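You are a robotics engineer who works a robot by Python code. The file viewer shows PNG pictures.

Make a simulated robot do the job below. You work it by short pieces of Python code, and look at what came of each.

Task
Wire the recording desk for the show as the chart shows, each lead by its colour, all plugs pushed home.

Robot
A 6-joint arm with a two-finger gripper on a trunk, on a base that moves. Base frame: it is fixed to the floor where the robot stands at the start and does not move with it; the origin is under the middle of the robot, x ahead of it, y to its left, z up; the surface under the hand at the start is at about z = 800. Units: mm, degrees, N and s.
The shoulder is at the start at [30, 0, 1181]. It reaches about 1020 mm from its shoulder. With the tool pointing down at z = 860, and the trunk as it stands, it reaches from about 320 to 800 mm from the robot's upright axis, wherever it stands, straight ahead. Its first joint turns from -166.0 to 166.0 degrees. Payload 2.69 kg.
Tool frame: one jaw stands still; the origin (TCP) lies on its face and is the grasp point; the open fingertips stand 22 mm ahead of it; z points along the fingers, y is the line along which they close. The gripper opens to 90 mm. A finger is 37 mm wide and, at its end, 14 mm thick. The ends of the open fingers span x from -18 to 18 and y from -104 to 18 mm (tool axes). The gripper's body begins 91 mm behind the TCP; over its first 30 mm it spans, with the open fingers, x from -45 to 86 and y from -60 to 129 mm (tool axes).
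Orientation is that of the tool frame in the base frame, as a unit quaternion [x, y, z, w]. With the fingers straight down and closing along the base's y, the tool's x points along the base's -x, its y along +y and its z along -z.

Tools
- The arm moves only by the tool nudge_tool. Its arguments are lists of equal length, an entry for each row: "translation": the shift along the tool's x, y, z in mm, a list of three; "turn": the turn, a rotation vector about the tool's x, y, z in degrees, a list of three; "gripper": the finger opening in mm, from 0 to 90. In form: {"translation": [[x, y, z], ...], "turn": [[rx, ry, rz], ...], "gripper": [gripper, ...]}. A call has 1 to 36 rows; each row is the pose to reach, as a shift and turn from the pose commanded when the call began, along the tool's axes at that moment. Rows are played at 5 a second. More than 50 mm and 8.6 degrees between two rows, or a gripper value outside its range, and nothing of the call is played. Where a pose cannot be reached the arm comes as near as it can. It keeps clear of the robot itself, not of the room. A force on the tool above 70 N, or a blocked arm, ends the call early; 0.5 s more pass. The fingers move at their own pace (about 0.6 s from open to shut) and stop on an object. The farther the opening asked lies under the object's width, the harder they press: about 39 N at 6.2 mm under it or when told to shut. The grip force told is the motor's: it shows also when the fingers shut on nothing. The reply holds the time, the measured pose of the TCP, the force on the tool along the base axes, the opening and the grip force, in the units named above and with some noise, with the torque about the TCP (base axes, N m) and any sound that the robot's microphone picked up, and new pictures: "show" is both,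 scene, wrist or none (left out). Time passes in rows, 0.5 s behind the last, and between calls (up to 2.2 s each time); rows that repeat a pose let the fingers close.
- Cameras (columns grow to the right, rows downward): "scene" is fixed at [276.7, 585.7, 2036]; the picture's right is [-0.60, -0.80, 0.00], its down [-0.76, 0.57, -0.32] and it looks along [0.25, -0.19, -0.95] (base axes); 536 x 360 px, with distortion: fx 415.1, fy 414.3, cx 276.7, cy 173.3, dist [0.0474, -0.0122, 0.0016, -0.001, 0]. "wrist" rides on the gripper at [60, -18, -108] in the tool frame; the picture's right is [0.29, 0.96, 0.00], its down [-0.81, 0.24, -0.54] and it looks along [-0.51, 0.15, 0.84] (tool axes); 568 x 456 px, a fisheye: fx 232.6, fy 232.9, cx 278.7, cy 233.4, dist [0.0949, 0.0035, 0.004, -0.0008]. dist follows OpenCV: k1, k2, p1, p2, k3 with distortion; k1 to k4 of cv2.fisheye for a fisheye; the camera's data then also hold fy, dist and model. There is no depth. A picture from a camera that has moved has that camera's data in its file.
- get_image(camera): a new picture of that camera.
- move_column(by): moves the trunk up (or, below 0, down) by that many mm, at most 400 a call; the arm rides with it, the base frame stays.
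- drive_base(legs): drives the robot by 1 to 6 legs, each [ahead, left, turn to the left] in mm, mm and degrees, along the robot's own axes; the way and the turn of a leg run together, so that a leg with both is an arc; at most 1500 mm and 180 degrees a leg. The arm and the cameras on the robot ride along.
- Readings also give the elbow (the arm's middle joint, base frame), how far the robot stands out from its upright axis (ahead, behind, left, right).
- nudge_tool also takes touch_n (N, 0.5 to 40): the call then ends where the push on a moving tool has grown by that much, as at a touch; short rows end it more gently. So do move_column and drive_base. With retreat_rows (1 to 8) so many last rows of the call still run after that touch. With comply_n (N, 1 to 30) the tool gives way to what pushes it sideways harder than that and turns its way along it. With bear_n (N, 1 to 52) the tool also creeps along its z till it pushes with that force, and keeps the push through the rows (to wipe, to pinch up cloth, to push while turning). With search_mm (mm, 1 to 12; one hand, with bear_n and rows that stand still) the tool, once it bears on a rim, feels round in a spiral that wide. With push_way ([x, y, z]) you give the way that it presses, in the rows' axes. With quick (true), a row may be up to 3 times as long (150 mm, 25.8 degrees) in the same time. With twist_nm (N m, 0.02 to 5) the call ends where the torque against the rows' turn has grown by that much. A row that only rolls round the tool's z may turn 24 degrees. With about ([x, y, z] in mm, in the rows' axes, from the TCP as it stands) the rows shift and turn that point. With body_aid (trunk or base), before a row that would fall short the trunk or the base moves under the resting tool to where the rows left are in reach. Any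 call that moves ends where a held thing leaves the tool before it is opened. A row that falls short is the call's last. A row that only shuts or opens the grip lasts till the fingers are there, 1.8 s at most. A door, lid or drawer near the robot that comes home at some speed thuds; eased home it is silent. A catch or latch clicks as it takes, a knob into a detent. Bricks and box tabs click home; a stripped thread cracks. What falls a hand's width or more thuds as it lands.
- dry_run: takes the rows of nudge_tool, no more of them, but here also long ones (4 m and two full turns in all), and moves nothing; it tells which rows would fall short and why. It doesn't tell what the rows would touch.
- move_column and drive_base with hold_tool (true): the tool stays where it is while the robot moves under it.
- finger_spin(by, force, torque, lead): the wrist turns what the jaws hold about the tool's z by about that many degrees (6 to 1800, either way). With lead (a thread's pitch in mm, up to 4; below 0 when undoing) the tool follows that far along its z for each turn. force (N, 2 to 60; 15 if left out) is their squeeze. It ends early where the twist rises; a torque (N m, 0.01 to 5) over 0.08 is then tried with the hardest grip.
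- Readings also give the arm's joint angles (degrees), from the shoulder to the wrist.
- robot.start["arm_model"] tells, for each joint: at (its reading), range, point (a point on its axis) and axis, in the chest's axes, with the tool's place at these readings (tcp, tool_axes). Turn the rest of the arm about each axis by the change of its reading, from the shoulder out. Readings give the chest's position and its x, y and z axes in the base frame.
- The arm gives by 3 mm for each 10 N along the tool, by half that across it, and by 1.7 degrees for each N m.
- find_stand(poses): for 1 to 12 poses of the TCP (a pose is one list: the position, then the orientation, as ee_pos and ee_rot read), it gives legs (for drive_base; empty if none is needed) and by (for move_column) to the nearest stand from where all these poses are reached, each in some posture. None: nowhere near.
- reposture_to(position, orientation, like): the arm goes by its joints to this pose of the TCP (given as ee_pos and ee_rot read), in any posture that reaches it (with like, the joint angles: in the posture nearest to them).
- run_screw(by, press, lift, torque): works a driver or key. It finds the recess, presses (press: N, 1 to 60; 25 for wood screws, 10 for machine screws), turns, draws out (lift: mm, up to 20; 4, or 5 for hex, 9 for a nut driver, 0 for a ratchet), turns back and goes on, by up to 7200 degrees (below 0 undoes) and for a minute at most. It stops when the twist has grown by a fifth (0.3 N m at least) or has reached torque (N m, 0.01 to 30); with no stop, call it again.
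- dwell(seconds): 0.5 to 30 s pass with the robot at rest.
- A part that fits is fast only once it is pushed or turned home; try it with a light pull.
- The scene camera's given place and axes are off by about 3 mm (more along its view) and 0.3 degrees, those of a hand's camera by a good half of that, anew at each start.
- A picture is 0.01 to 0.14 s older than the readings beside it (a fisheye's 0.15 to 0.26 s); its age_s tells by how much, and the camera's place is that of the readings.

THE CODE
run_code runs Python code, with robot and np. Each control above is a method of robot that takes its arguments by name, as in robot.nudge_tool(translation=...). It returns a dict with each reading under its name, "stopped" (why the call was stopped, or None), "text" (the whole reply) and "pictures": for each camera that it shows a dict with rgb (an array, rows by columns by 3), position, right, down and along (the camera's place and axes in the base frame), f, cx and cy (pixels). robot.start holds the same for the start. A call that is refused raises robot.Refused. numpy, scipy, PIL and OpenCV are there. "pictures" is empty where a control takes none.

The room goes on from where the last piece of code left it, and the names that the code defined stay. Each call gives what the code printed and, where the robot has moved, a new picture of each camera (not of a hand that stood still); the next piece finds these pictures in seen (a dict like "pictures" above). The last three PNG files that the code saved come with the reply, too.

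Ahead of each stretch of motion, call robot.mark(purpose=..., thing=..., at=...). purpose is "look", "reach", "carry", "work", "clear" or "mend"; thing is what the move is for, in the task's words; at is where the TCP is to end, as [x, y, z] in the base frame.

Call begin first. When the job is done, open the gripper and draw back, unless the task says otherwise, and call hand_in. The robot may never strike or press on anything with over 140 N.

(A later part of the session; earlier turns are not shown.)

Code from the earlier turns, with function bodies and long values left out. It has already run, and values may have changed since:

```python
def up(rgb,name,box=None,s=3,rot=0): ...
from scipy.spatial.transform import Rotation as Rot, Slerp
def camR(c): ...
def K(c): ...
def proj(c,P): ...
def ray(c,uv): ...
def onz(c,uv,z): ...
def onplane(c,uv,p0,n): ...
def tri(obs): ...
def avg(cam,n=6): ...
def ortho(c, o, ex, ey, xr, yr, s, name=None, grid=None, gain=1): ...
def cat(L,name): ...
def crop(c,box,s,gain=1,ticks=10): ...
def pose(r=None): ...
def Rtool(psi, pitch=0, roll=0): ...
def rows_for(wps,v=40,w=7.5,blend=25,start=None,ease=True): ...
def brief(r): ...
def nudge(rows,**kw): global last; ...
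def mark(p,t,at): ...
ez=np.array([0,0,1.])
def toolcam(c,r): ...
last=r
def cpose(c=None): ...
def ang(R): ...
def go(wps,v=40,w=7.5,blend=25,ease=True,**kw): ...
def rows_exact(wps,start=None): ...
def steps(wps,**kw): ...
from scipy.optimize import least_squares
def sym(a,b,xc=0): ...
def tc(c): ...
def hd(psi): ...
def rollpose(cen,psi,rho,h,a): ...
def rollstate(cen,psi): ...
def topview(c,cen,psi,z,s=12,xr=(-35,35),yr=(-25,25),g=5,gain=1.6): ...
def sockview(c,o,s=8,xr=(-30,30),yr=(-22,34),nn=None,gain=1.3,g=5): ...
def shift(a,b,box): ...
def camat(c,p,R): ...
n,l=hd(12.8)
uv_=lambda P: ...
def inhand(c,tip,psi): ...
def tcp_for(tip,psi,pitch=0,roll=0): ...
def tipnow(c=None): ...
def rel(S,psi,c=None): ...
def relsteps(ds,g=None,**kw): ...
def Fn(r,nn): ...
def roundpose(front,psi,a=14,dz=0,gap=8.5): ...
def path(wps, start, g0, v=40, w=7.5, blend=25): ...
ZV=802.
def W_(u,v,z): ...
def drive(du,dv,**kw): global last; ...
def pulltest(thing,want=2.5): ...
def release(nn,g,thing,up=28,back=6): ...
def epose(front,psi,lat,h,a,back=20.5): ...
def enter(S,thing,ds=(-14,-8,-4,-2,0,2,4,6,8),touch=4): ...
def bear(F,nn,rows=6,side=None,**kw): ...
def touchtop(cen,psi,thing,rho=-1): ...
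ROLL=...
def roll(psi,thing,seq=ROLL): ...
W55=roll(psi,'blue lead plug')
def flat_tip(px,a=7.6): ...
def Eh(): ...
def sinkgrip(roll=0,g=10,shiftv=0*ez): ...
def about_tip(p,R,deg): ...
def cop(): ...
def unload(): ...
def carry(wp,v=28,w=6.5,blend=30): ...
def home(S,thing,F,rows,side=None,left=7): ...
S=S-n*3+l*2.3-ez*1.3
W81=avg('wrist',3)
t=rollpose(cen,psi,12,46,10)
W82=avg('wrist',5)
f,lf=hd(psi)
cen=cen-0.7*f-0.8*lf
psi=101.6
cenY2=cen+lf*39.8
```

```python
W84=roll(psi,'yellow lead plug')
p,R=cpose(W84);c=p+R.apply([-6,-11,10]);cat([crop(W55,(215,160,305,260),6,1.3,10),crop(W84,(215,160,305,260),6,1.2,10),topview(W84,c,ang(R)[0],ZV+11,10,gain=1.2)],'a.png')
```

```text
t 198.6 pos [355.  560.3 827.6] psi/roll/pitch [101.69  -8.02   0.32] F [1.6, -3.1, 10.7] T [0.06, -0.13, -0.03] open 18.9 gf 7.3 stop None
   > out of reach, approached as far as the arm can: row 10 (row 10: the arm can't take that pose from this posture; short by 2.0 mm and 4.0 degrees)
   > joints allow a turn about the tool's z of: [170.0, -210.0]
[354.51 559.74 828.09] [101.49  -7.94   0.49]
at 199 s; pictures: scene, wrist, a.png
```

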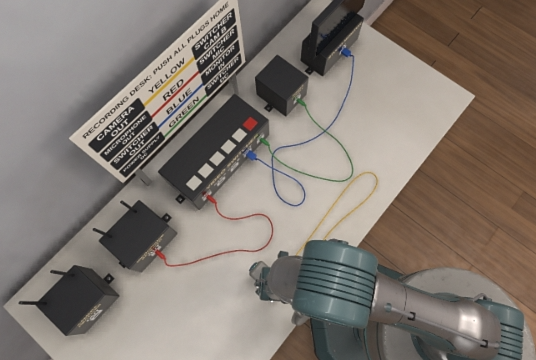

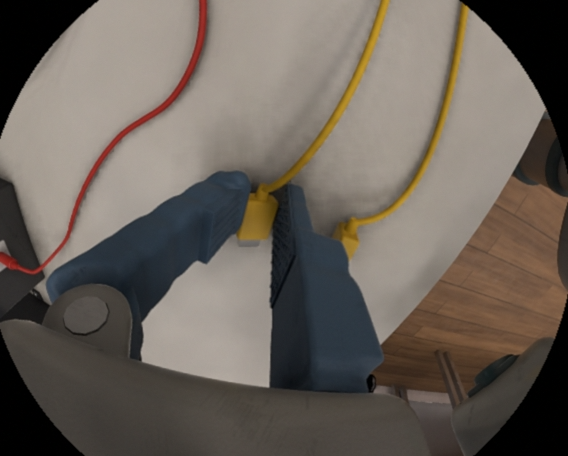

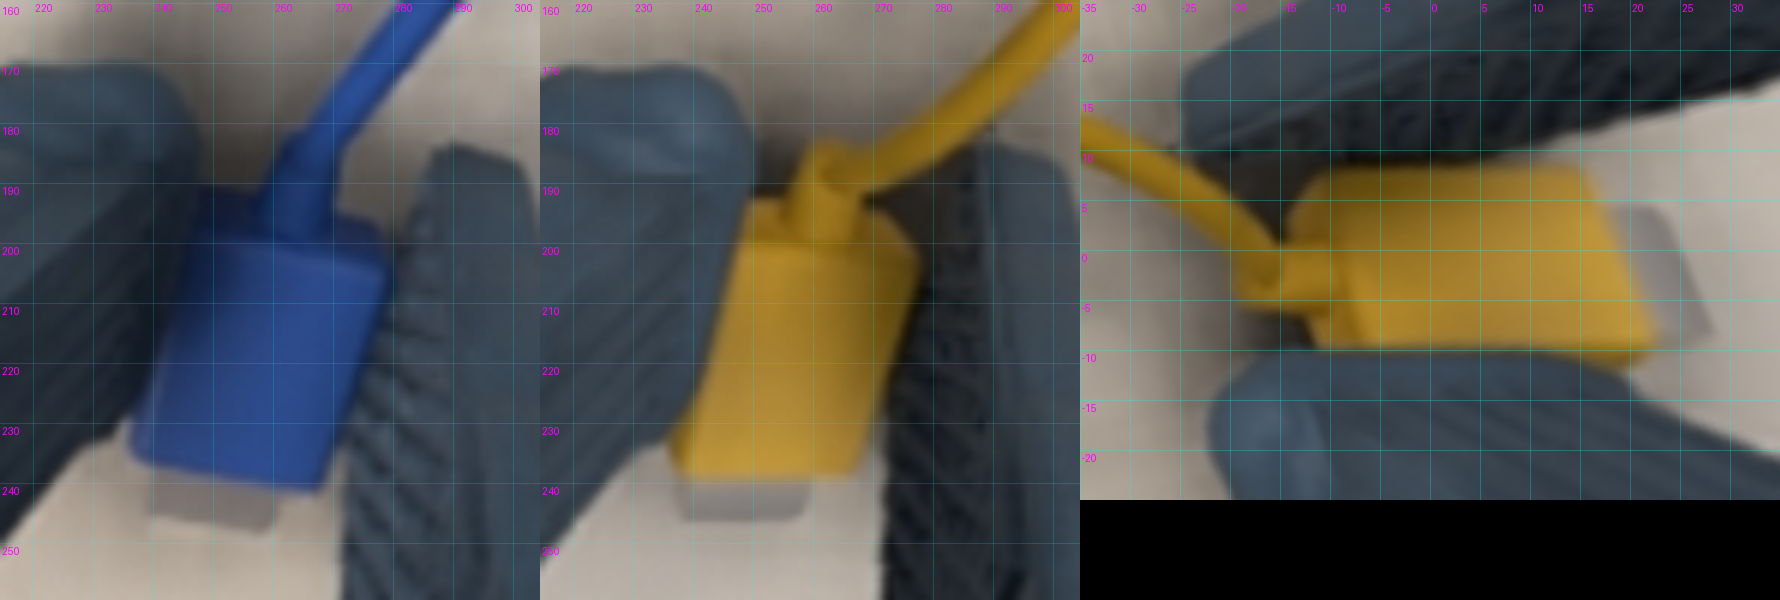

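```python
print(last['text'])
st=rollpose((0,0),psi,19.6,19.3,7.3)
wp=[rollpose((0,0),psi,*a)+(18,) for a in ROLL[8:]]
print(robot.dry_run(**rows_exact(wp,start=st))['text'])
AM=robot.start['arm_model']
def fk(q,r=None):
    r=r or last
    p=np.array(AM['tcp'],float);M=np.array(AM['tool_axes'],float).T
    for i in range(6,-1,-1):
        a=np.array(AM['axis'][i],float)
        if np.linalg.norm(a)<.5: continue
        Rj=Rot.from_rotvec(a/np.linalg.norm(a)*(q[i]-AM['at'][i]),degrees=True);o=np.array(AM['point'][i])
        p=o+Rj.apply(p-o);M=Rj.as_matrix()@M
    C=np.array(r['chest axes']).T
    return np.array(r['chest position'])+C@p,Rot.from_matrix(C@M)
def ik(p,R,q0,r=None):
    idx=[0,1,3,4,5,6]
    def f(x):
        q=np.zeros(7);q[idx]=x;pp,RR=fk(q,r);return np.r_[pp-p,(RR*R.inv()).as_rotvec()*300]
    s=least_squares(f,np.array(q0)[idx]);q=np.zeros(7);q[idx]=s.x;return q,s.cost
q=last['joint angles'];pp,RR=fk(q);print(pp,ang(RR))
for w in wp:
    q,c=ik(pp+w[0]-st[0],w[1],q);print(q,round(c,3))
```

```text
time: 198.6
ee_pos: [355.0, 560.3, 827.6]
ee_rot: [0.774, -0.63, 0.042, -0.056]
wrist_force: [1.6, -3.1, 10.7]
ft_torque: [0.06, -0.13, -0.03]
opening: 18.9
grip_force: 7.3
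joint angles: [-38.2, 46.5, 0.0, 126.6, -100.0, 3.5, 36.6]
elbow: [252.3, 497.2, 1430.0]
out of reach, approached as far as the arm can: row 10 (row 10: the arm can't take that pose from this posture; short by 2.0 mm and 4.0 degrees)
joints allow a turn about the tool's z of: [170.0, -210.0]
trunk travel left (down, up): [-249.0, 291.0]
robot x, y, heading: [-26.2, 297.0, 0.5]
stands out: [434.0, 270.0, 310.0, 270.0]
chest position: [-24.9, 298.6, 1180.1]
chest axes: [[1.0, 0.0048, -0.0021], [-0.0048, 1.0, -0.001], [0.0021, 0.001, 1.0]]
would fall short: row 2, 3, 4 (row 2: the arm can't take that pose from this posture; short by 2.0 mm and 3.0 degrees; another posture of the arm reaches the last pose; with body_aid the robot looks for a place from which the rows are in reach)
[352.9  558.4  828.87] [101.65  -8.27   0.27]
[-37.59  46.74   0.   124.77 -33.84   4.3  -30.07] 0.0
[-36.89  47.17   0.   122.96 -10.39   7.2  -54.15] 0.0
[-36.22  47.7    0.   121.08  -1.13  10.69 -63.99] 0.0
[-35.65  48.26   0.   119.36   3.08  13.95 -68.67] 0.0
[-35.07  48.94   0.   117.48   5.77  17.52 -71.81] 0.0
[-34.6   49.64   0.   115.84   7.25  20.47 -73.64] 0.0
[-34.25  50.23   0.   114.53   8.15  22.83 -74.79] 0.0
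[-34.25  50.23   0.   114.53   8.15  22.83 -74.79] 0.0
at 199 s; pictures: scene, wrist
```

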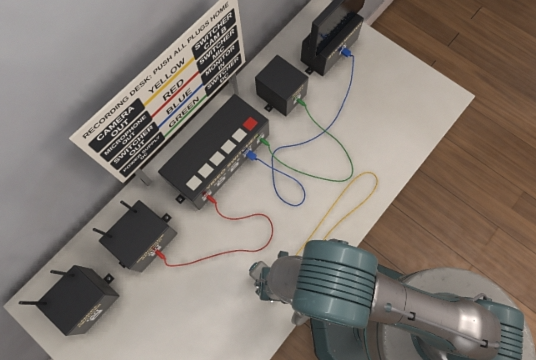

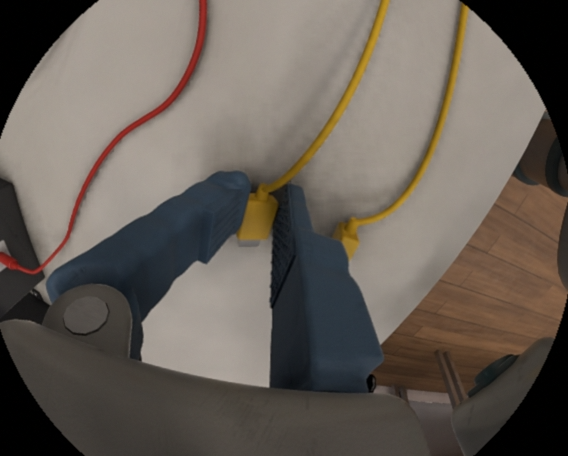

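```python
A=np.array(ROLL[6:15]);
def at_a(a): return (np.interp(-a,-A[:,2],A[:,0]),np.interp(-a,-A[:,2],A[:,1]),a)
seq=[at_a(a) for a in (6.9,6.5,6.1,5.7,5.2,4.6,3.8,2.8,1.6,0,-1.8,-4,-6.2,-8,-8)]
wp=[rollpose((0,0),psi,*a)+(18,) for a in seq]
rows=rows_exact(wp,start=st)
print(robot.dry_run(**rows)['text'])
q=last['joint angles']
for w in wp:
    q,c=ik(pp+w[0]-st[0],w[1],q);print(q)
```

```text
every row is in reach
[-37.98  46.58   0.   125.7  -63.     3.42  -0.54]
[-37.87  46.62   0.   125.44 -53.33   3.57 -10.32]
[-37.76  46.66   0.   125.17 -44.65   3.8  -19.11]
[-37.65  46.71   0.   124.9  -37.15   4.12 -26.71]
[-37.5   46.79   0.   124.54 -29.34   4.6  -34.65]
[-37.33  46.89   0.   124.1  -22.02   5.27 -42.13]
[-37.09  47.03   0.   123.49 -14.9    6.27 -49.46]
[-36.81  47.23   0.   122.74  -8.82   7.6  -55.8 ]
[-36.49  47.48   0.   121.84  -3.96   9.27 -60.93]
[-36.07  47.84   0.   120.64   0.21  11.53 -65.46]
[-35.63  48.29   0.   119.29   3.22  14.1  -68.83]
[-35.12  48.89   0.   117.63   5.6   17.23 -71.61]
[-34.63  49.61   0.   115.92   7.19  20.33 -73.57]
[-34.25  50.23   0.   114.53   8.15  22.83 -74.79]
[-34.25  50.23   0.   114.53   8.15  22.83 -74.79]
at 199 s; pictures: scene, wrist
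```

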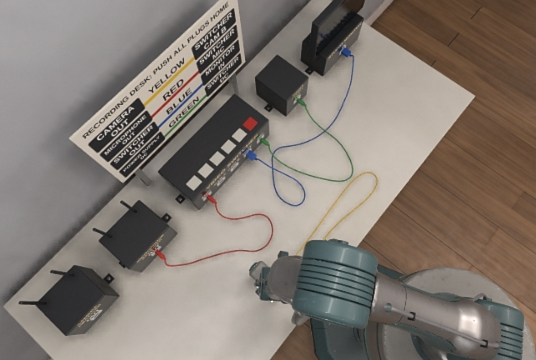

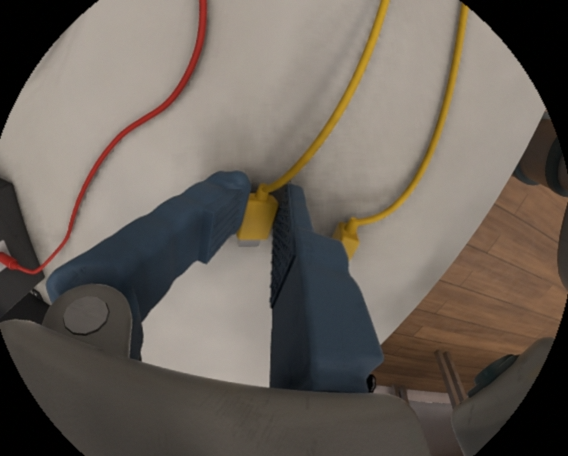

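```python
mark('work','yellow lead plug (roll it flat)',cpose()[0]+wp[-1][0]-st[0])
nudge(rows,touch_n=35);print(last['joint angles'])
W85=avg('wrist',5)
p,R=cpose(W85);print(p,ang(R));c=p+R.apply([-6,-11,10]);cat([crop(W55,(215,160,305,260),6,1.3,10),crop(W85,(215,160,305,260),6,1.2,10),topview(W85,c,ang(R)[0],ZV+11,10,gain=1.2)],'a.png')
```

```text
t 201.8 pos [361.1 561.3 822.6] psi/roll/pitch [102.31   7.88   0.28] F [-1.5, -2.1, 15.6] T [0.11, -0.15, -0.01] open 20.0 gf 11.4 stop None
   > joints allow a turn about the tool's z of: [250.0, -90.0]
[-34.3, 50.2, 0.0, 114.8, 8.7, 22.4, -76.0]
[360.76 562.34 823.97] [102.14   8.24   0.46]
at 202 s; pictures: scene, wrist, a.png
```

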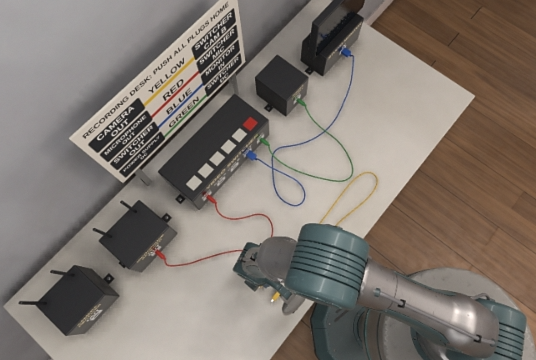

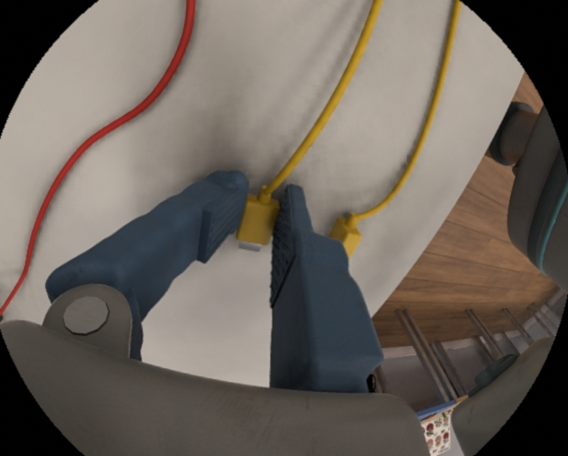

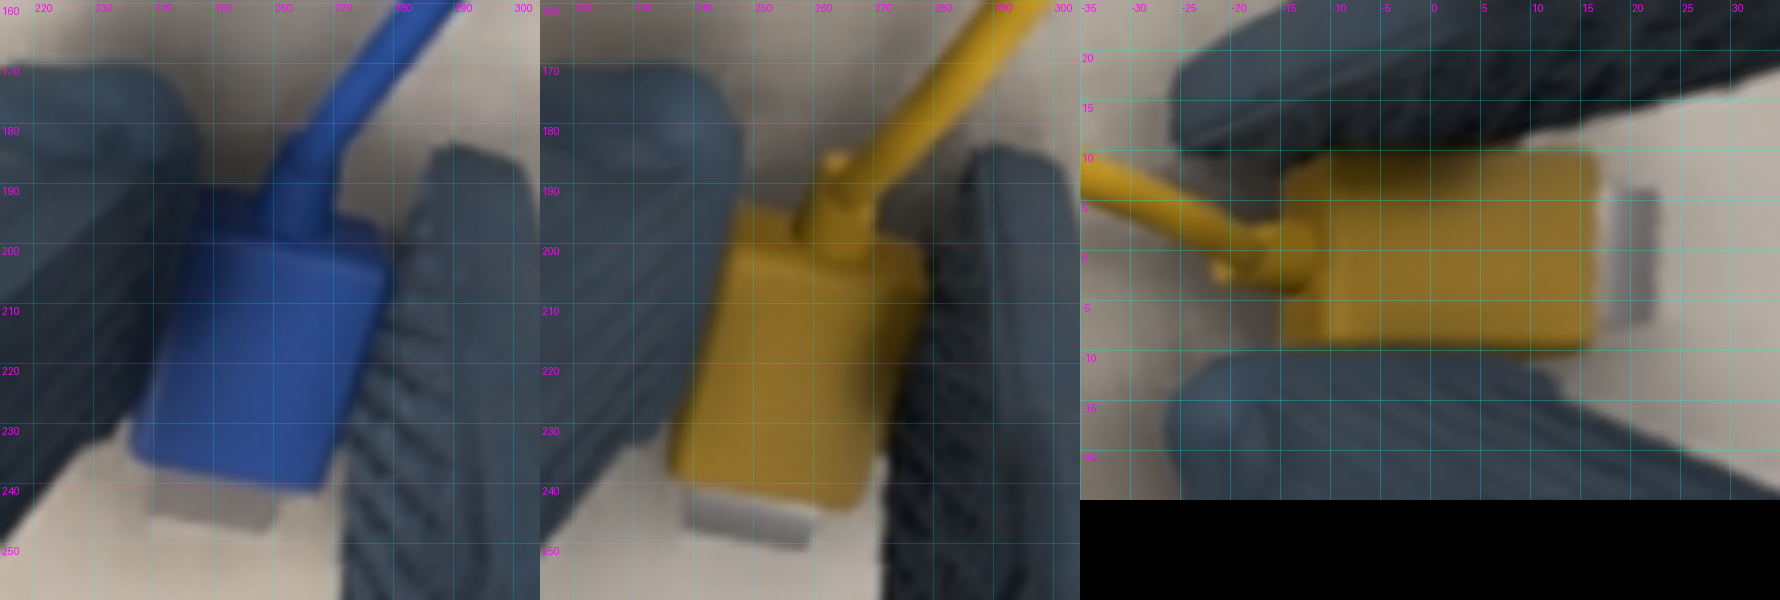

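```python
tipT,RP=flat_tip((248.4,249.5),8.0);print(tipT)
p,R=cpose();mark('reach','yellow lead plug',p);steps([(p,None,10)])
SK=W_(762.5,274,845.5)
pre=tcp_for(SK-n*20,12.8)
p,R=cpose()
wp=[(p+ez*40+n*10,None,None),tcp_for(W_(680,290,855),20)+(None,),pre+(None,)]
mark('carry','yellow lead plug to SWITCHER CAM B',pre[0])
carry(wp,v=32,w=7.5)
W86=avg('wrist',5)
cat([crop(W86,(200,160,320,320),6,1.3,20),sockview(W86,SK,12,(-30,30),(-45,35))],'a.png');print(rel(SK,12.8))
```

```text
[-30.49 -11.76  14.51]
t 202.4 pos [361.3 561.5 822.4] psi/roll/pitch [102.     7.94   0.51] F [-2.0, -1.4, 15.7] T [0.04, -0.01, 0.01] open 19.2 gf 37.7 stop None
   > mean force: [-2.39, -1.86, 15.77]
   > joints allow a turn about the tool's z of: [250.0, -90.0]
   cam-pose [360.71 562.45 823.08] [101.84   8.13   0.53]
t 206.8 pos [631.4 435.4 861.1] psi/roll/pitch [13.14  7.59  0.3 ] F [-0.8, -0.4, 0.1] T [0.01, -0.03, 0.01] open 19.2 gf 38.0 stop None
   > joints allow a turn about the tool's z of: [180.0, -160.0]
   cam-pose [631.29 436.06 863.38] [12.89  7.66  0.31]
[-19.7    1.67   2.1 ]
at 207 s; pictures: scene, wrist, a.png
```

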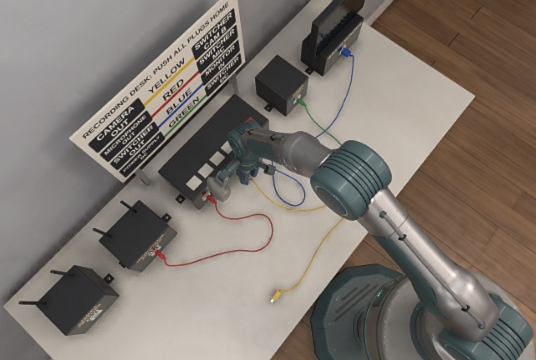

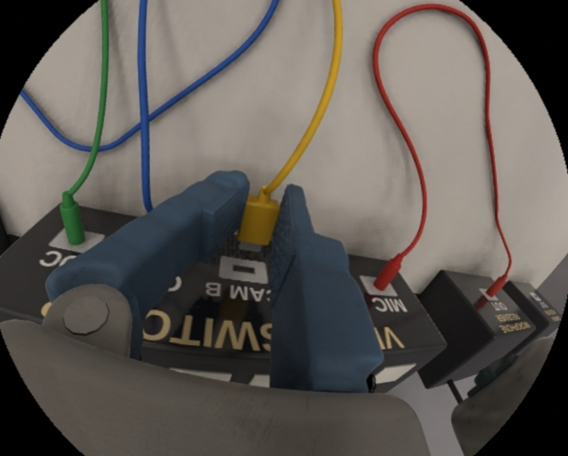

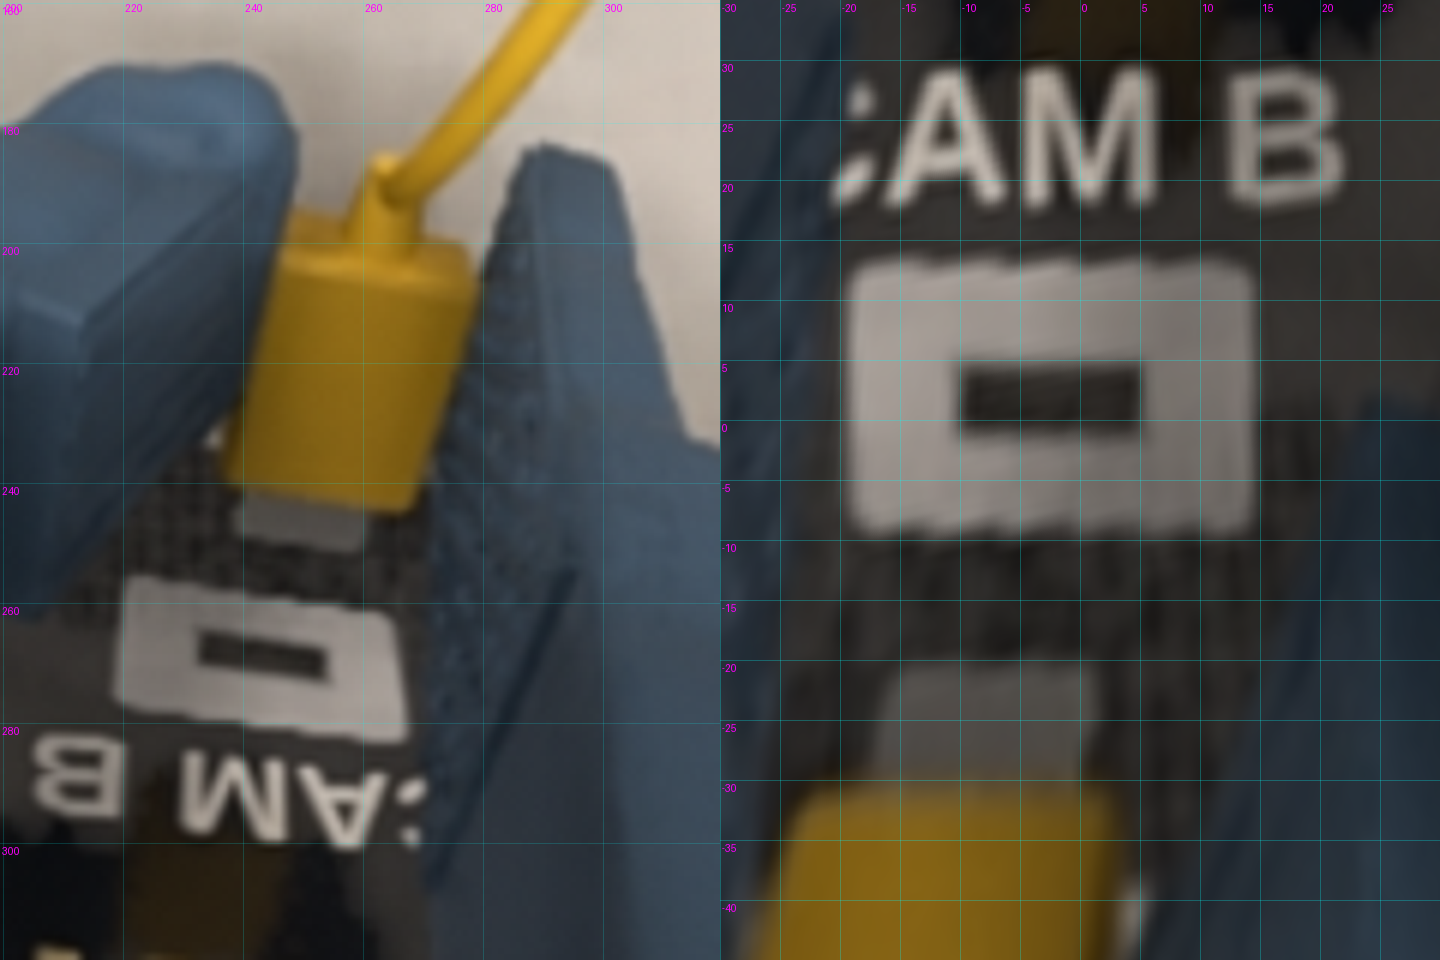

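```python
S=SK+n*0.5+l*2.6+ez*1.3
e,W87=enter(S,'yellow lead plug into SWITCHER CAM B',touch=7)
```

```text
t 209.1 pos [651.9 440.1 861.3] psi/roll/pitch [12.76  7.99 -0.26] F [-0.6, -2.4, -1.2] T [-0.05, 0.03, -0.09] open 19.2 gf 37.5 stop stopped in row 8: the force on the tool changed by as much as was asked; the commanded pose now lies on the row's line, as far along as the tool got
   > joints allow a turn about the tool's z of: [180.0, -160.0]
   > stopped in row 8: the force on the tool changed by as much as was asked; the commanded pose now lies on the row's line, as far along as the tool got
   cam-pose [652.1  440.42 863.48] [12.56  8.22 -0.19]
rel [ 0.87 -1.27  0.55]
at 209 s; pictures: scene, wrist, a.png
```

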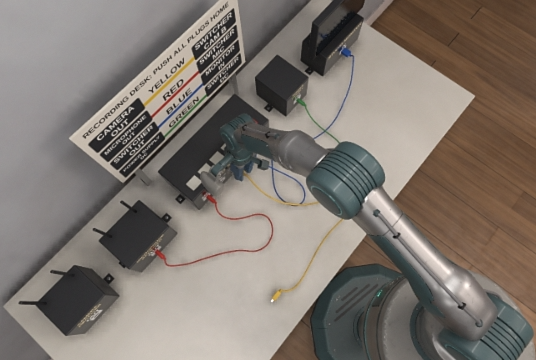

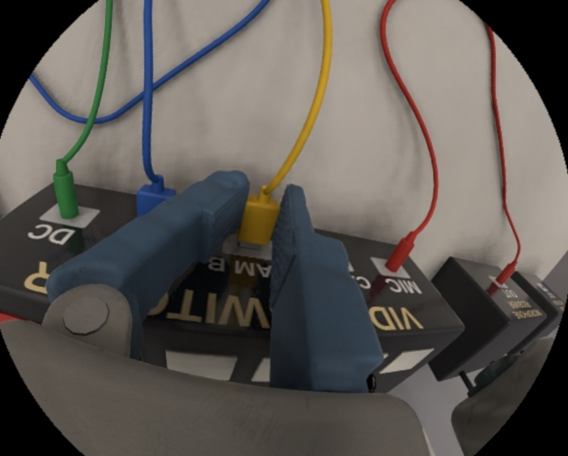

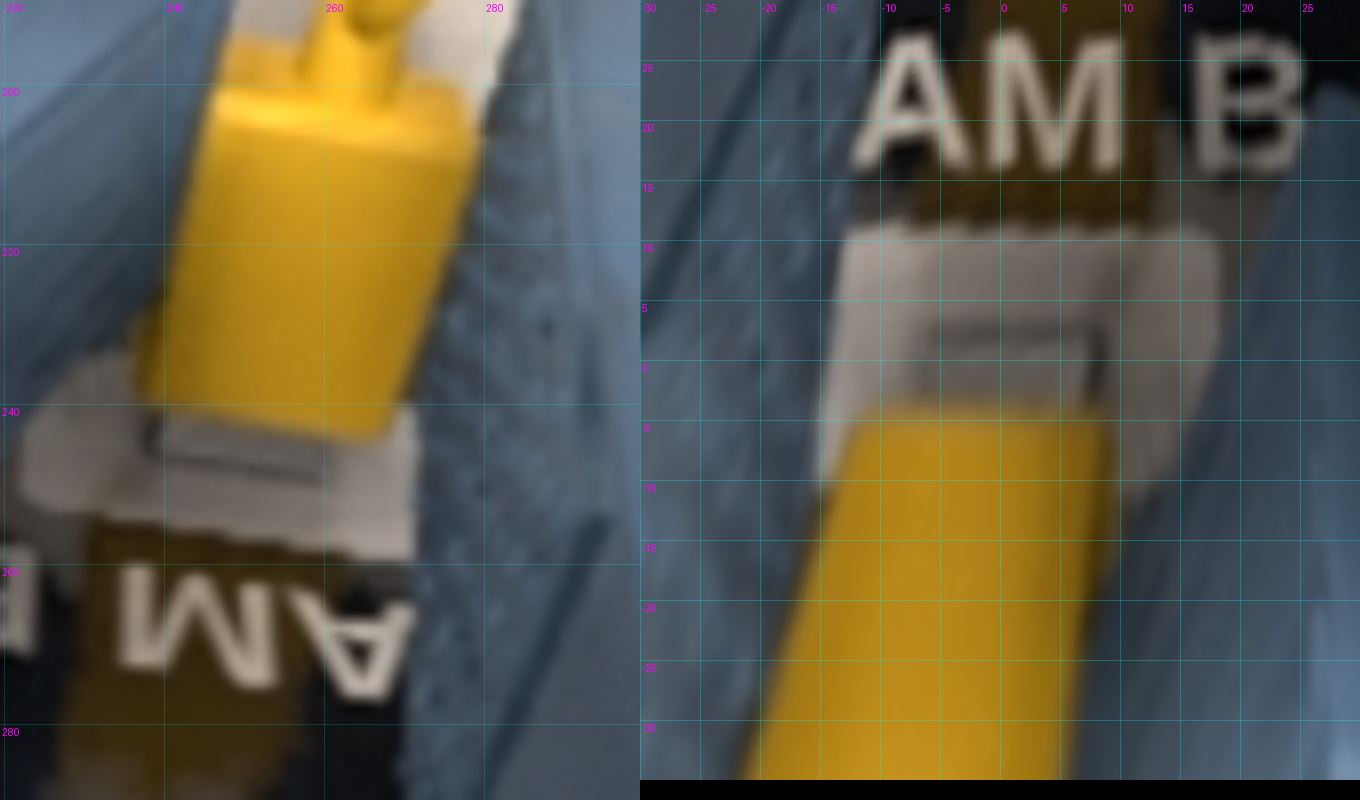

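```python
W88=home(S,'yellow lead plug into SWITCHER CAM B',24,7,-l*0.8-ez*0.3)
```

```text
t 210.7 pos [659.1 441.3 861.4] psi/roll/pitch [12.59  7.97 -1.08] F [-24.7, -5.5, 7.1] T [-0.1, 0.15, -0.2] open 19.2 gf 38.1 stop None
   > mean force: [-15.23, -4.62, 4.44]
   > joints allow a turn about the tool's z of: [180.0, -160.0]
   > heard: snap
   cam-pose [658.22 440.28 863.24] [12.24  8.27 -1.15]
[ 6.5  -2.85 -0.21]
t 211.5 pos [658.9 441.2 861. ] psi/roll/pitch [12.76  8.01 -0.38] F [-5.6, -2.4, 1.5] T [-0.01, 0.02, -0.09] open 19.2 gf 38.1 stop None
   > mean force: [-6.32, -2.15, 2.57]
   > joints allow a turn about the tool's z of: [180.0, -160.0]
   cam-pose [657.83 440.69 863.19] [12.51  8.18 -0.26]
t 212.2 pos [658.7 441.1 860.9] psi/roll/pitch [12.78  7.97 -0.03] F [7.5, -0.2, -3.3] T [-0.01, -0.06, -0.03] open 19.2 gf 37.9 stop None
   > mean force: [6.27, -0.79, -2.29]
   > joints allow a turn about the tool's z of: [180.0, -160.0]
   cam-pose [658.93 441.81 863.21] [12.68  8.26  0.2 ]
pull 5.939163138376503 k 2.5 label shift px [-0.23  0.39]
at 212 s; pictures: scene, wrist, a.png, b.png
```

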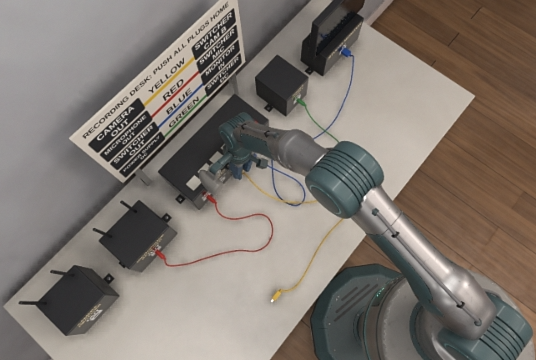

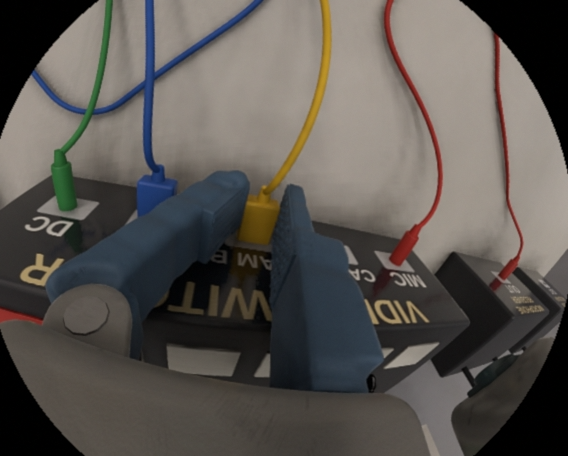

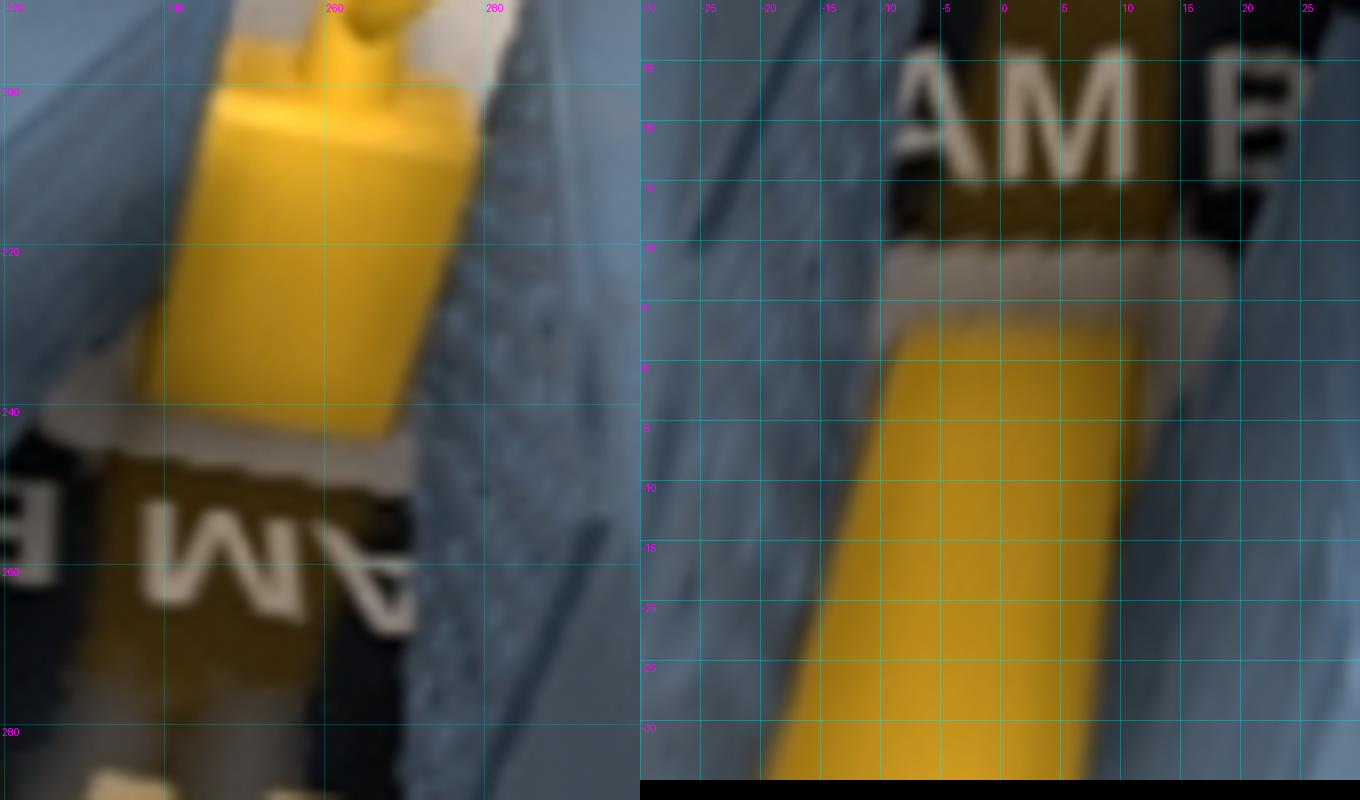

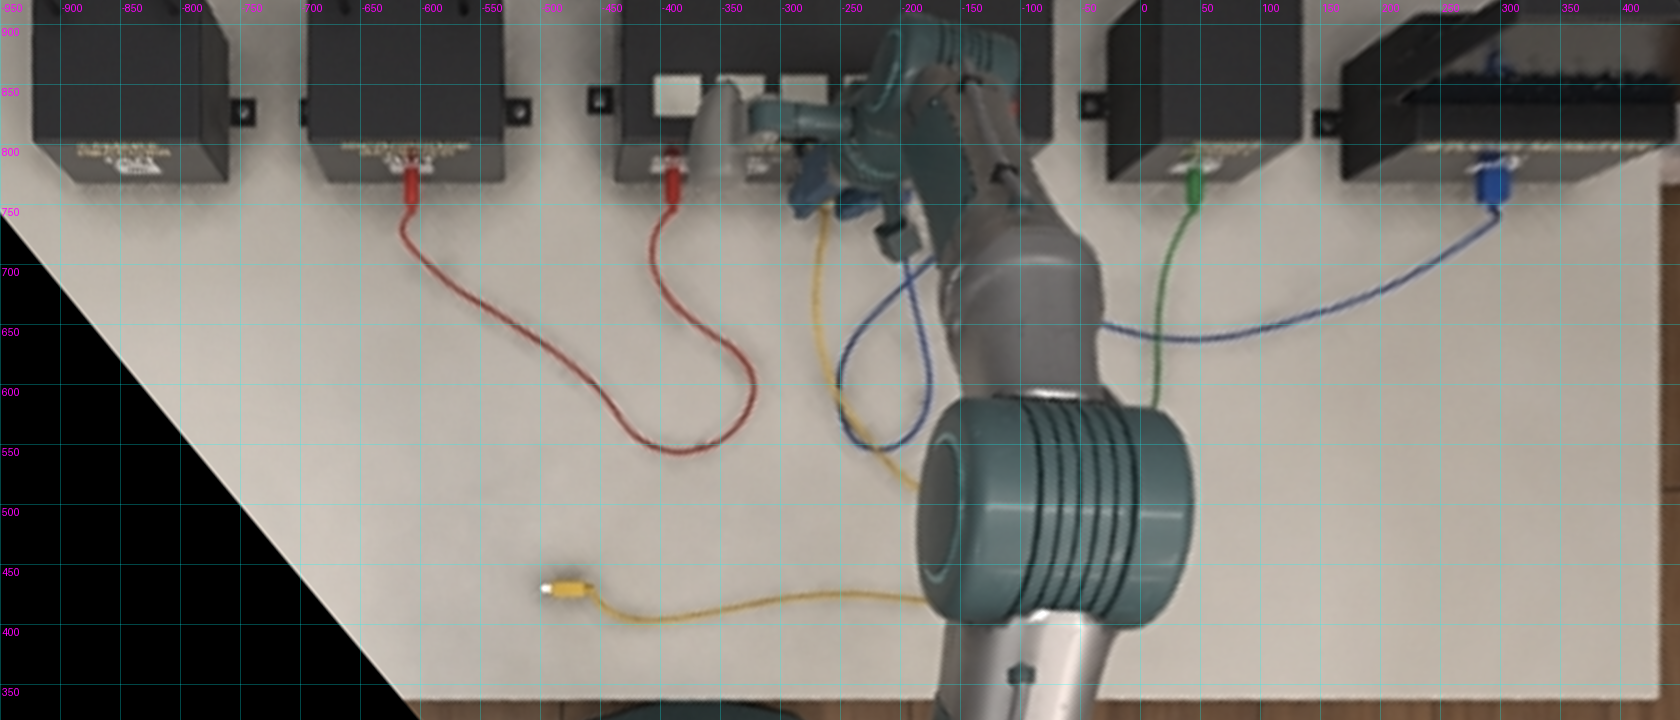

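```python
Sc=avg('scene',6)
ortho(Sc,[0,0,ZV+19],-l,n,(-530,-420),(385,475),8,'b.png',10)
print(cenY2,uv_(np.r_[cenY2[:2],0]))
SKC=W_(762.5,824,845.5)
def stand(u,v,dz):
    r=dict(last);b=W_(u,v,0);b0=np.array(last['robot x, y, heading'][:2])
    r['chest position']=list(np.array(last['chest position'])+np.r_[b[:2]-b0,dz]);return r
for (u,v,dz) in [(40,296,0),(40,296,-100),(40,540,0),(40,540,-100),(40,540,-150),(40,600,-150),(40,700,-100),(40,700,-150),(40,780,0),(40,780,-100),(0,700,-100)]:
    r=stand(u,v,dz);q=np.array(last['joint angles']);out=[]
    # continuous path from the current pose
    p0,R0=fk(q,r)
    seq=[rollpose(cenY2,101.6,*a) for a in[(12,46,10),(0,28.7,18),(14,24.5,14.3),(20,18.2,5.5),(24.4,6.5,-8)]]+[tcp_for(W_(680,815,855),20),tcp_for(SKC-n*20,12.8),tcp_for(SKC+n*12,12.8)]
    for (p,R) in seq:
        sl=Slerp([0,1],Rot.concatenate([R0,R]))
        for t in np.linspace(0,1,9)[1:]:
            q,c=ik(p0+(p-p0)*t,sl(t),q,r)
        p0,R0=p,R;out.append((np.round(q[[0,1,3,4,5,6]]).astype(int).tolist(),round(c,1)))
    print(u,v,dz);[print('   ',o) for o in (out[1],out[4],out[7])]
```

```text
[317.18 558.33   0.  ] [432.99 474.18   0.  ]
40 296 0
    ([-47, 47, 140, -153, 24, 99], np.float64(0.0))
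    ([-36, 49, 121, 11, 17, -76], np.float64(0.0))
    ([-50, 90, 12, 7, 67, 36], np.float64(1281.7))
40 296 -100
    ([-47, 28, 144, -123, 12, 67], np.float64(0.0))
    ([-36, 35, 124, 7, 28, -71], np.float64(0.0))
    ([-50, 83, 12, 6, 75, 36], np.float64(1104.2))
40 540 0
    ([1, 47, 147, -7, -32, -96], np.float64(0.0))
    ([-3, 48, 126, -5, 13, -93], np.float64(0.0))
    ([-34, 70, 55, 9, 52, 16], np.float64(0.0))
40 540 -100
    ([1, 26, 151, 165, 16, -268], np.float64(0.0))
    ([-3, 33, 130, -3, 25, -96], np.float64(0.0))
    ([-34, 61, 57, 9, 59, 17], np.float64(0.0))
40 540 -150
    ([1, 16, 151, 140, 6, -243], np.float64(0.0))
    ([-3, 26, 130, -2, 32, -97], np.float64(0.0))
    ([-34, 58, 56, 8, 63, 18], np.float64(0.0))
40 600 -150
    ([13, 17, 148, 104, 8, -218], np.float64(0.0))
    ([5, 27, 127, -4, 33, -103], np.float64(0.0))
    ([-30, 54, 63, 9, 60, 13], np.float64(0.0))
40 700 -100
    ([28, 30, 139, 104, 12, -233], np.float64(0.0))
    ([17, 37, 120, -7, 30, -112], np.float64(0.0))
    ([-21, 55, 71, 10, 53, 3], np.float64(0.0))
40 700 -150
    ([28, 21, 139, 65, 12, -193], np.float64(0.0))
    ([17, 30, 120, -6, 37, -113], np.float64(0.0))
    ([-21, 51, 70, 9, 58, 4], np.float64(0.0))
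40 780 0
    ([37, 48, 126, 116, 15, -254], np.float64(0.0))
    ([25, 53, 109, -11, 25, -116], np.float64(0.0))
    ([-15, 63, 72, 11, 46, -6], np.float64(0.0))
40 780 -100
    ([37, 33, 130, 70, 14, -206], np.float64(0.0))
    ([25, 40, 112, -8, 35, -119], np.float64(0.0))
    ([-15, 53, 73, 10, 53, -4], np.float64(0.0))
0 700 -100
    ([24, 31, 134, 91, 10, -215], np.float64(0.0))
    ([15, 39, 113, -6, 34, -111], np.float64(0.0))
    ([-21, 61, 58, 9, 60, 4], np.float64(0.0))
at 212 s; pictures: b.png
```

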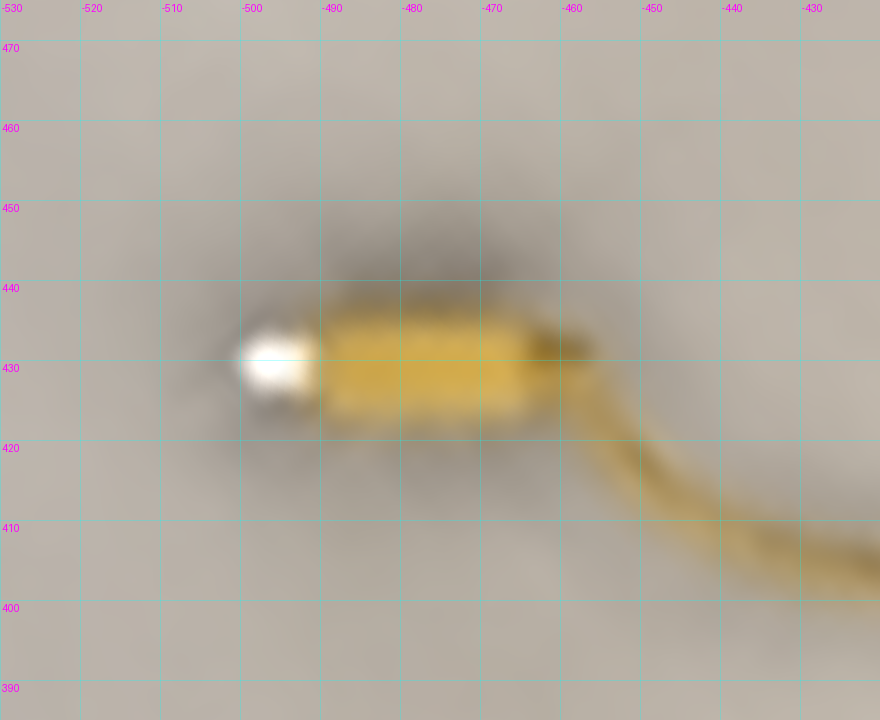

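```python
def evalstand(u,v,dz,sock=True):
    r=stand(u,v,dz);q=np.array(last['joint angles']);out=[]
    p0,R0=fk(q,r)
    seq=[rollpose(cenY2,102,*a) for a in[(12,46,10),(0,28.7,18),(14,24.5,14.3),(20,18.2,5.5),(24.4,6.5,-8)]]+[tcp_for(W_(680,815,855),20),tcp_for(SKC-n*20,12.8),tcp_for(SKC+n*12,12.8)]
    for (p,R) in seq:
        sl=Slerp([0,1],Rot.concatenate([R0,R]))
        for t in np.linspace(0,1,9)[1:]:
            q,c=ik(p0+(p-p0)*t,sl(t),q,r)
        p0,R0=p,R;out.append((np.round(q[[0,1,3,4,5,6]]).astype(int).tolist(),float(round(c,1))))
    print(u,v,dz,out[0],out[1],out[4],out[7])
for a in [(40,560,-230),(40,560,-200),(0,600,-200),(0,600,-230),(-10,640,-230),(-20,680,-230),(-100,450,0),(-150,450,0),(-200,450,0),(-100,450,-100),(-50,450,-150)]: evalstand(*a)
print(AM['range'])
```

```text
40 560 -230 ([3, 3, 139, 5, 28, -109], 0.0) ([5, 2, 147, 21, 14, -127], 0.0) ([0, 16, 127, -2, 45, -100], 0.0) ([-33, 52, 54, 8, 71, 18], 0.0)
40 560 -200 ([3, 7, 141, 7, 23, -111], 0.0) ([5, 7, 149, 37, 9, -143], 0.0) ([0, 20, 128, -2, 40, -100], 0.0) ([-33, 54, 56, 8, 67, 17], 0.0)
0 600 -200 ([7, 12, 133, 8, 25, -116], 0.0) ([10, 12, 141, 33, 12, -143], 0.0) ([4, 24, 119, -3, 44, -103], 0.0) ([-29, 59, 45, 8, 73, 14], 0.0)
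0 600 -230 ([7, 9, 131, 6, 30, -114], 0.0) ([10, 8, 140, 23, 17, -133], 0.0) ([4, 21, 118, -3, 48, -103], 0.0) ([-29, 58, 43, 8, 77, 14], 0.0)
-10 640 -230 ([12, 12, 127, 8, 32, -120], 0.0) ([15, 11, 135, 25, 19, -140], 0.0) ([8, 24, 114, -4, 49, -107], 0.0) ([-25, 58, 43, 8, 77, 11], 0.0)
-20 680 -230 ([17, 15, 123, 9, 34, -125], 0.0) ([20, 14, 131, 26, 22, -144], 0.0) ([12, 26, 110, -4, 51, -111], 0.0) ([-22, 59, 42, 8, 78, 8], 0.0)
-100 450 0 ([-16, 46, 120, -9, 4, -77], 0.0) ([-16, 48, 126, -174, 12, 88], 0.0) ([-15, 55, 102, 1, 31, -88], 0.0) ([-36, 90, 12, 8, 65, 22], 3584.2)
-150 450 0 ([-15, 48, 111, -3, 11, -83], 0.0) ([-16, 50, 118, -168, 6, 81], 0.0) ([-15, 59, 91, 1, 38, -88], 0.0) ([-35, 90, 12, 8, 61, 21], 7369.1)
-200 450 0 ([-15, 52, 101, -2, 17, -85], 0.0) ([-15, 53, 108, -51, 1, -35], 0.0) ([-15, 63, 79, 1, 45, -88], 0.0) ([-34, 91, 12, 8, 57, 20], 12608.5)
-100 450 -100 ([-16, 32, 122, -3, 16, -84], 0.0) ([-16, 33, 129, -109, 1, 23], 0.0) ([-15, 43, 105, 1, 40, -87], 0.0) ([-36, 84, 12, 7, 72, 23], 3273.6)
-50 450 -150 ([-16, 22, 130, -2, 18, -84], 0.0) ([-16, 22, 138, -35, 3, -51], 0.0) ([-15, 33, 114, 1, 40, -87], 0.0) ([-38, 80, 12, 7, 79, 25], 1097.0)
[[-164.0, 164.0], [-84.0, 118.0], [0.0, 0.0], [2.0, 147.0], [-164.0, 164.0], [-115.0, 115.0], [-172.0, 172.0]]
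at 212 s; pictures: none, as the robot has not moved
```

```python
steps(release(n,28,'yellow lead plug'))
b0=uv_(np.r_[last['robot x, y, heading'][:2],0]);DU,DV,DZ=0-b0[0],620-b0[1],-230
cenY2=W_(431.5,475.5,0)
t=rollpose(cenY2,102,12,46+40,10);tp=t[0]-n*DU-l*DV-ez*DZ
p,R=cpose();print(uv_(p),uv_(tp),DU,DV)
mark('reach','second yellow lead plug',t[0])
go([(p+ez*45-n*25,R,26),(tp,t[1],18)],v=38,w=7.5,blend=30)
print(last['joint angles'])
```

```text
t 213.7 pos [651.4 442.4 890. ] psi/roll/pitch [12.78  7.97 -0.03] F [1.4, 0.7, -0.4] T [0.0, -0.02, 0.01] open 28.2 gf 0.1 stop None
   > joints allow a turn about the tool's z of: [180.0, -160.0]
   cam-pose [650.85 442.81 890.53] [12.69  8.21  0.16]
[732.78 287.61 890.53] [ 460.59  144.6  1119.4 ] -40.15347577474547 324.5539162838557
t 217.3 pos [ 420.7  241.1 1119.2] psi/roll/pitch [102.48  -9.37  -0.13] F [1.0, 0.7, -0.4] T [-0.01, -0.06, -0.03] open 18.9 gf 0.1 stop None
   > joints allow a turn about the tool's z of: [290.0, -50.0]
   cam-pose [ 420.    240.77 1119.6 ] [102.18  -9.2    0.05]
[10.1, 5.9, 0.0, 127.0, 5.7, 38.3, -116.3]
at 217 s; pictures: scene, wrist
```

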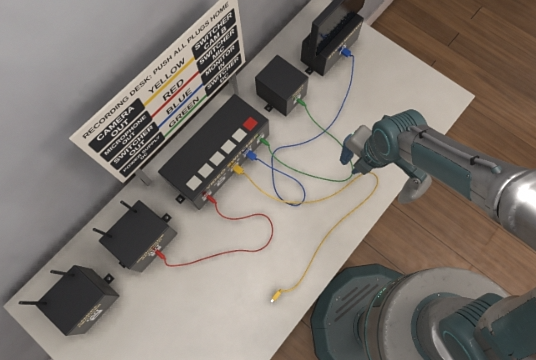

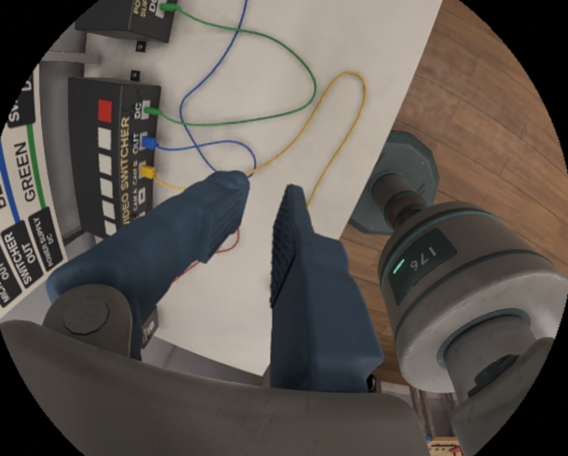

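```python
mark('reach','second yellow lead plug',t[0])
r=drive(DU,DV)
print(uv_(np.array(r['ee_pos'])))
if r['stopped'] is None:
    last=robot.move_column(by=-230);brief(last);print(last['joint angles'],last['chest position'],last['elbow'])
W90=avg('wrist',6);p,R=cpose(W90);print(uv_(p),ang(R))
cat([topview(W90,cenY2,102,ZV+20,10,(-45,30),(-35,35))],'a.png')
```

```text
t 219.5 pos [ 311.3  554.8 1118.4] psi/roll/pitch [102.48  -9.6   -0.23] F [0.3, 0.1, 0.2] T [0.01, -0.01, -0.02] open 18.9 gf 0.1 stop None
   base [-138.5, 610.2, 0.3] [  0.13 625.72   0.3 ]
[ 426.48  472.04 1118.4 ]
t 222.8 pos [310.2 554.9 890.3] psi/roll/pitch [102.48  -9.6   -0.23] F [0.7, 0.1, -0.2] T [-0.03, 0.02, 0.02] open 18.9 gf 0.0 stop None
[10.0, 5.9, 0.0, 127.0, 5.6, 38.1, -116.2] [-135.8, 611.2, 951.2] [-27.9, 599.7, 1355.0]
[425.34 473.68 890.57] [102.26  -9.49  -0.07]
at 223 s; pictures: scene, wrist, a.png
```

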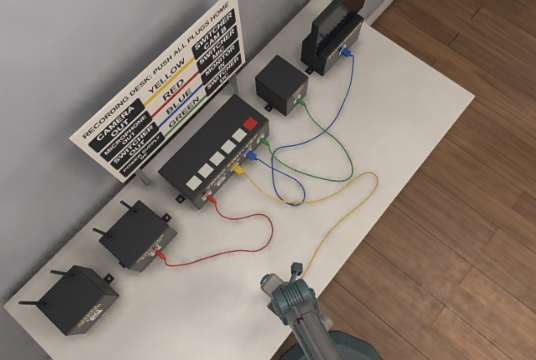

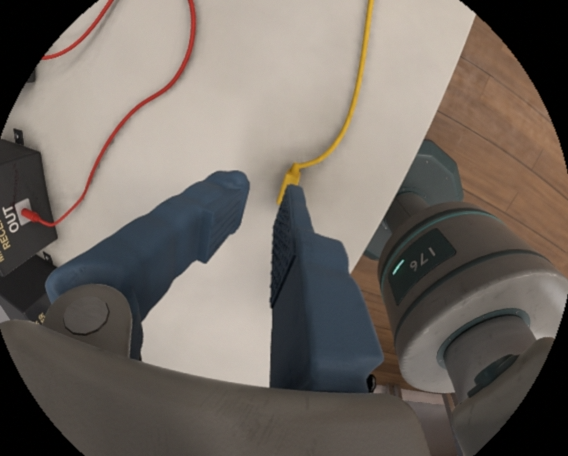

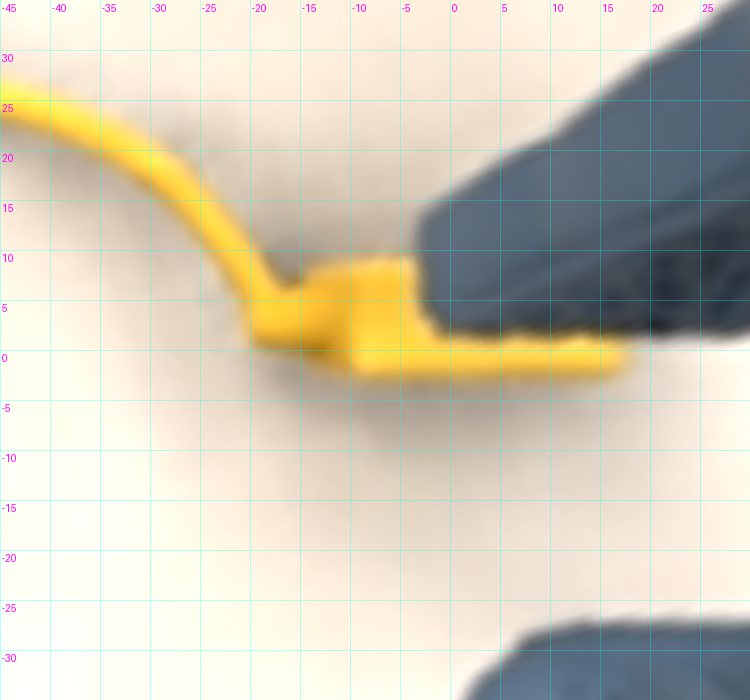

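```python
f,lf=hd(102);cenY2=cenY2+f*4.0+lf*3.1;psiY2=102
t=rollpose(cenY2,psiY2,12,46,10)
mark('reach','second yellow lead plug',t[0])
go([t+(18,)],v=20)
W91=avg('wrist',6);print(last['opening'])
cat([topview(W91,cenY2,psiY2,ZV+20,12,(-45,30),(-25,25),gain=1.15)],'a.png')
```

```text
t 224.6 pos [304.  553.9 848.2] psi/roll/pitch [102.42 -10.25  -0.3 ] F [0.3, -0.2, -0.1] T [-0.02, 0.01, -0.04] open 18.9 gf 0.2 stop None
   > joints allow a turn about the tool's z of: [290.0, -50.0]
   cam-pose [302.65 552.83 847.89] [102.25 -10.09  -0.05]
18.9
at 225 s; pictures: scene, wrist, a.png
```

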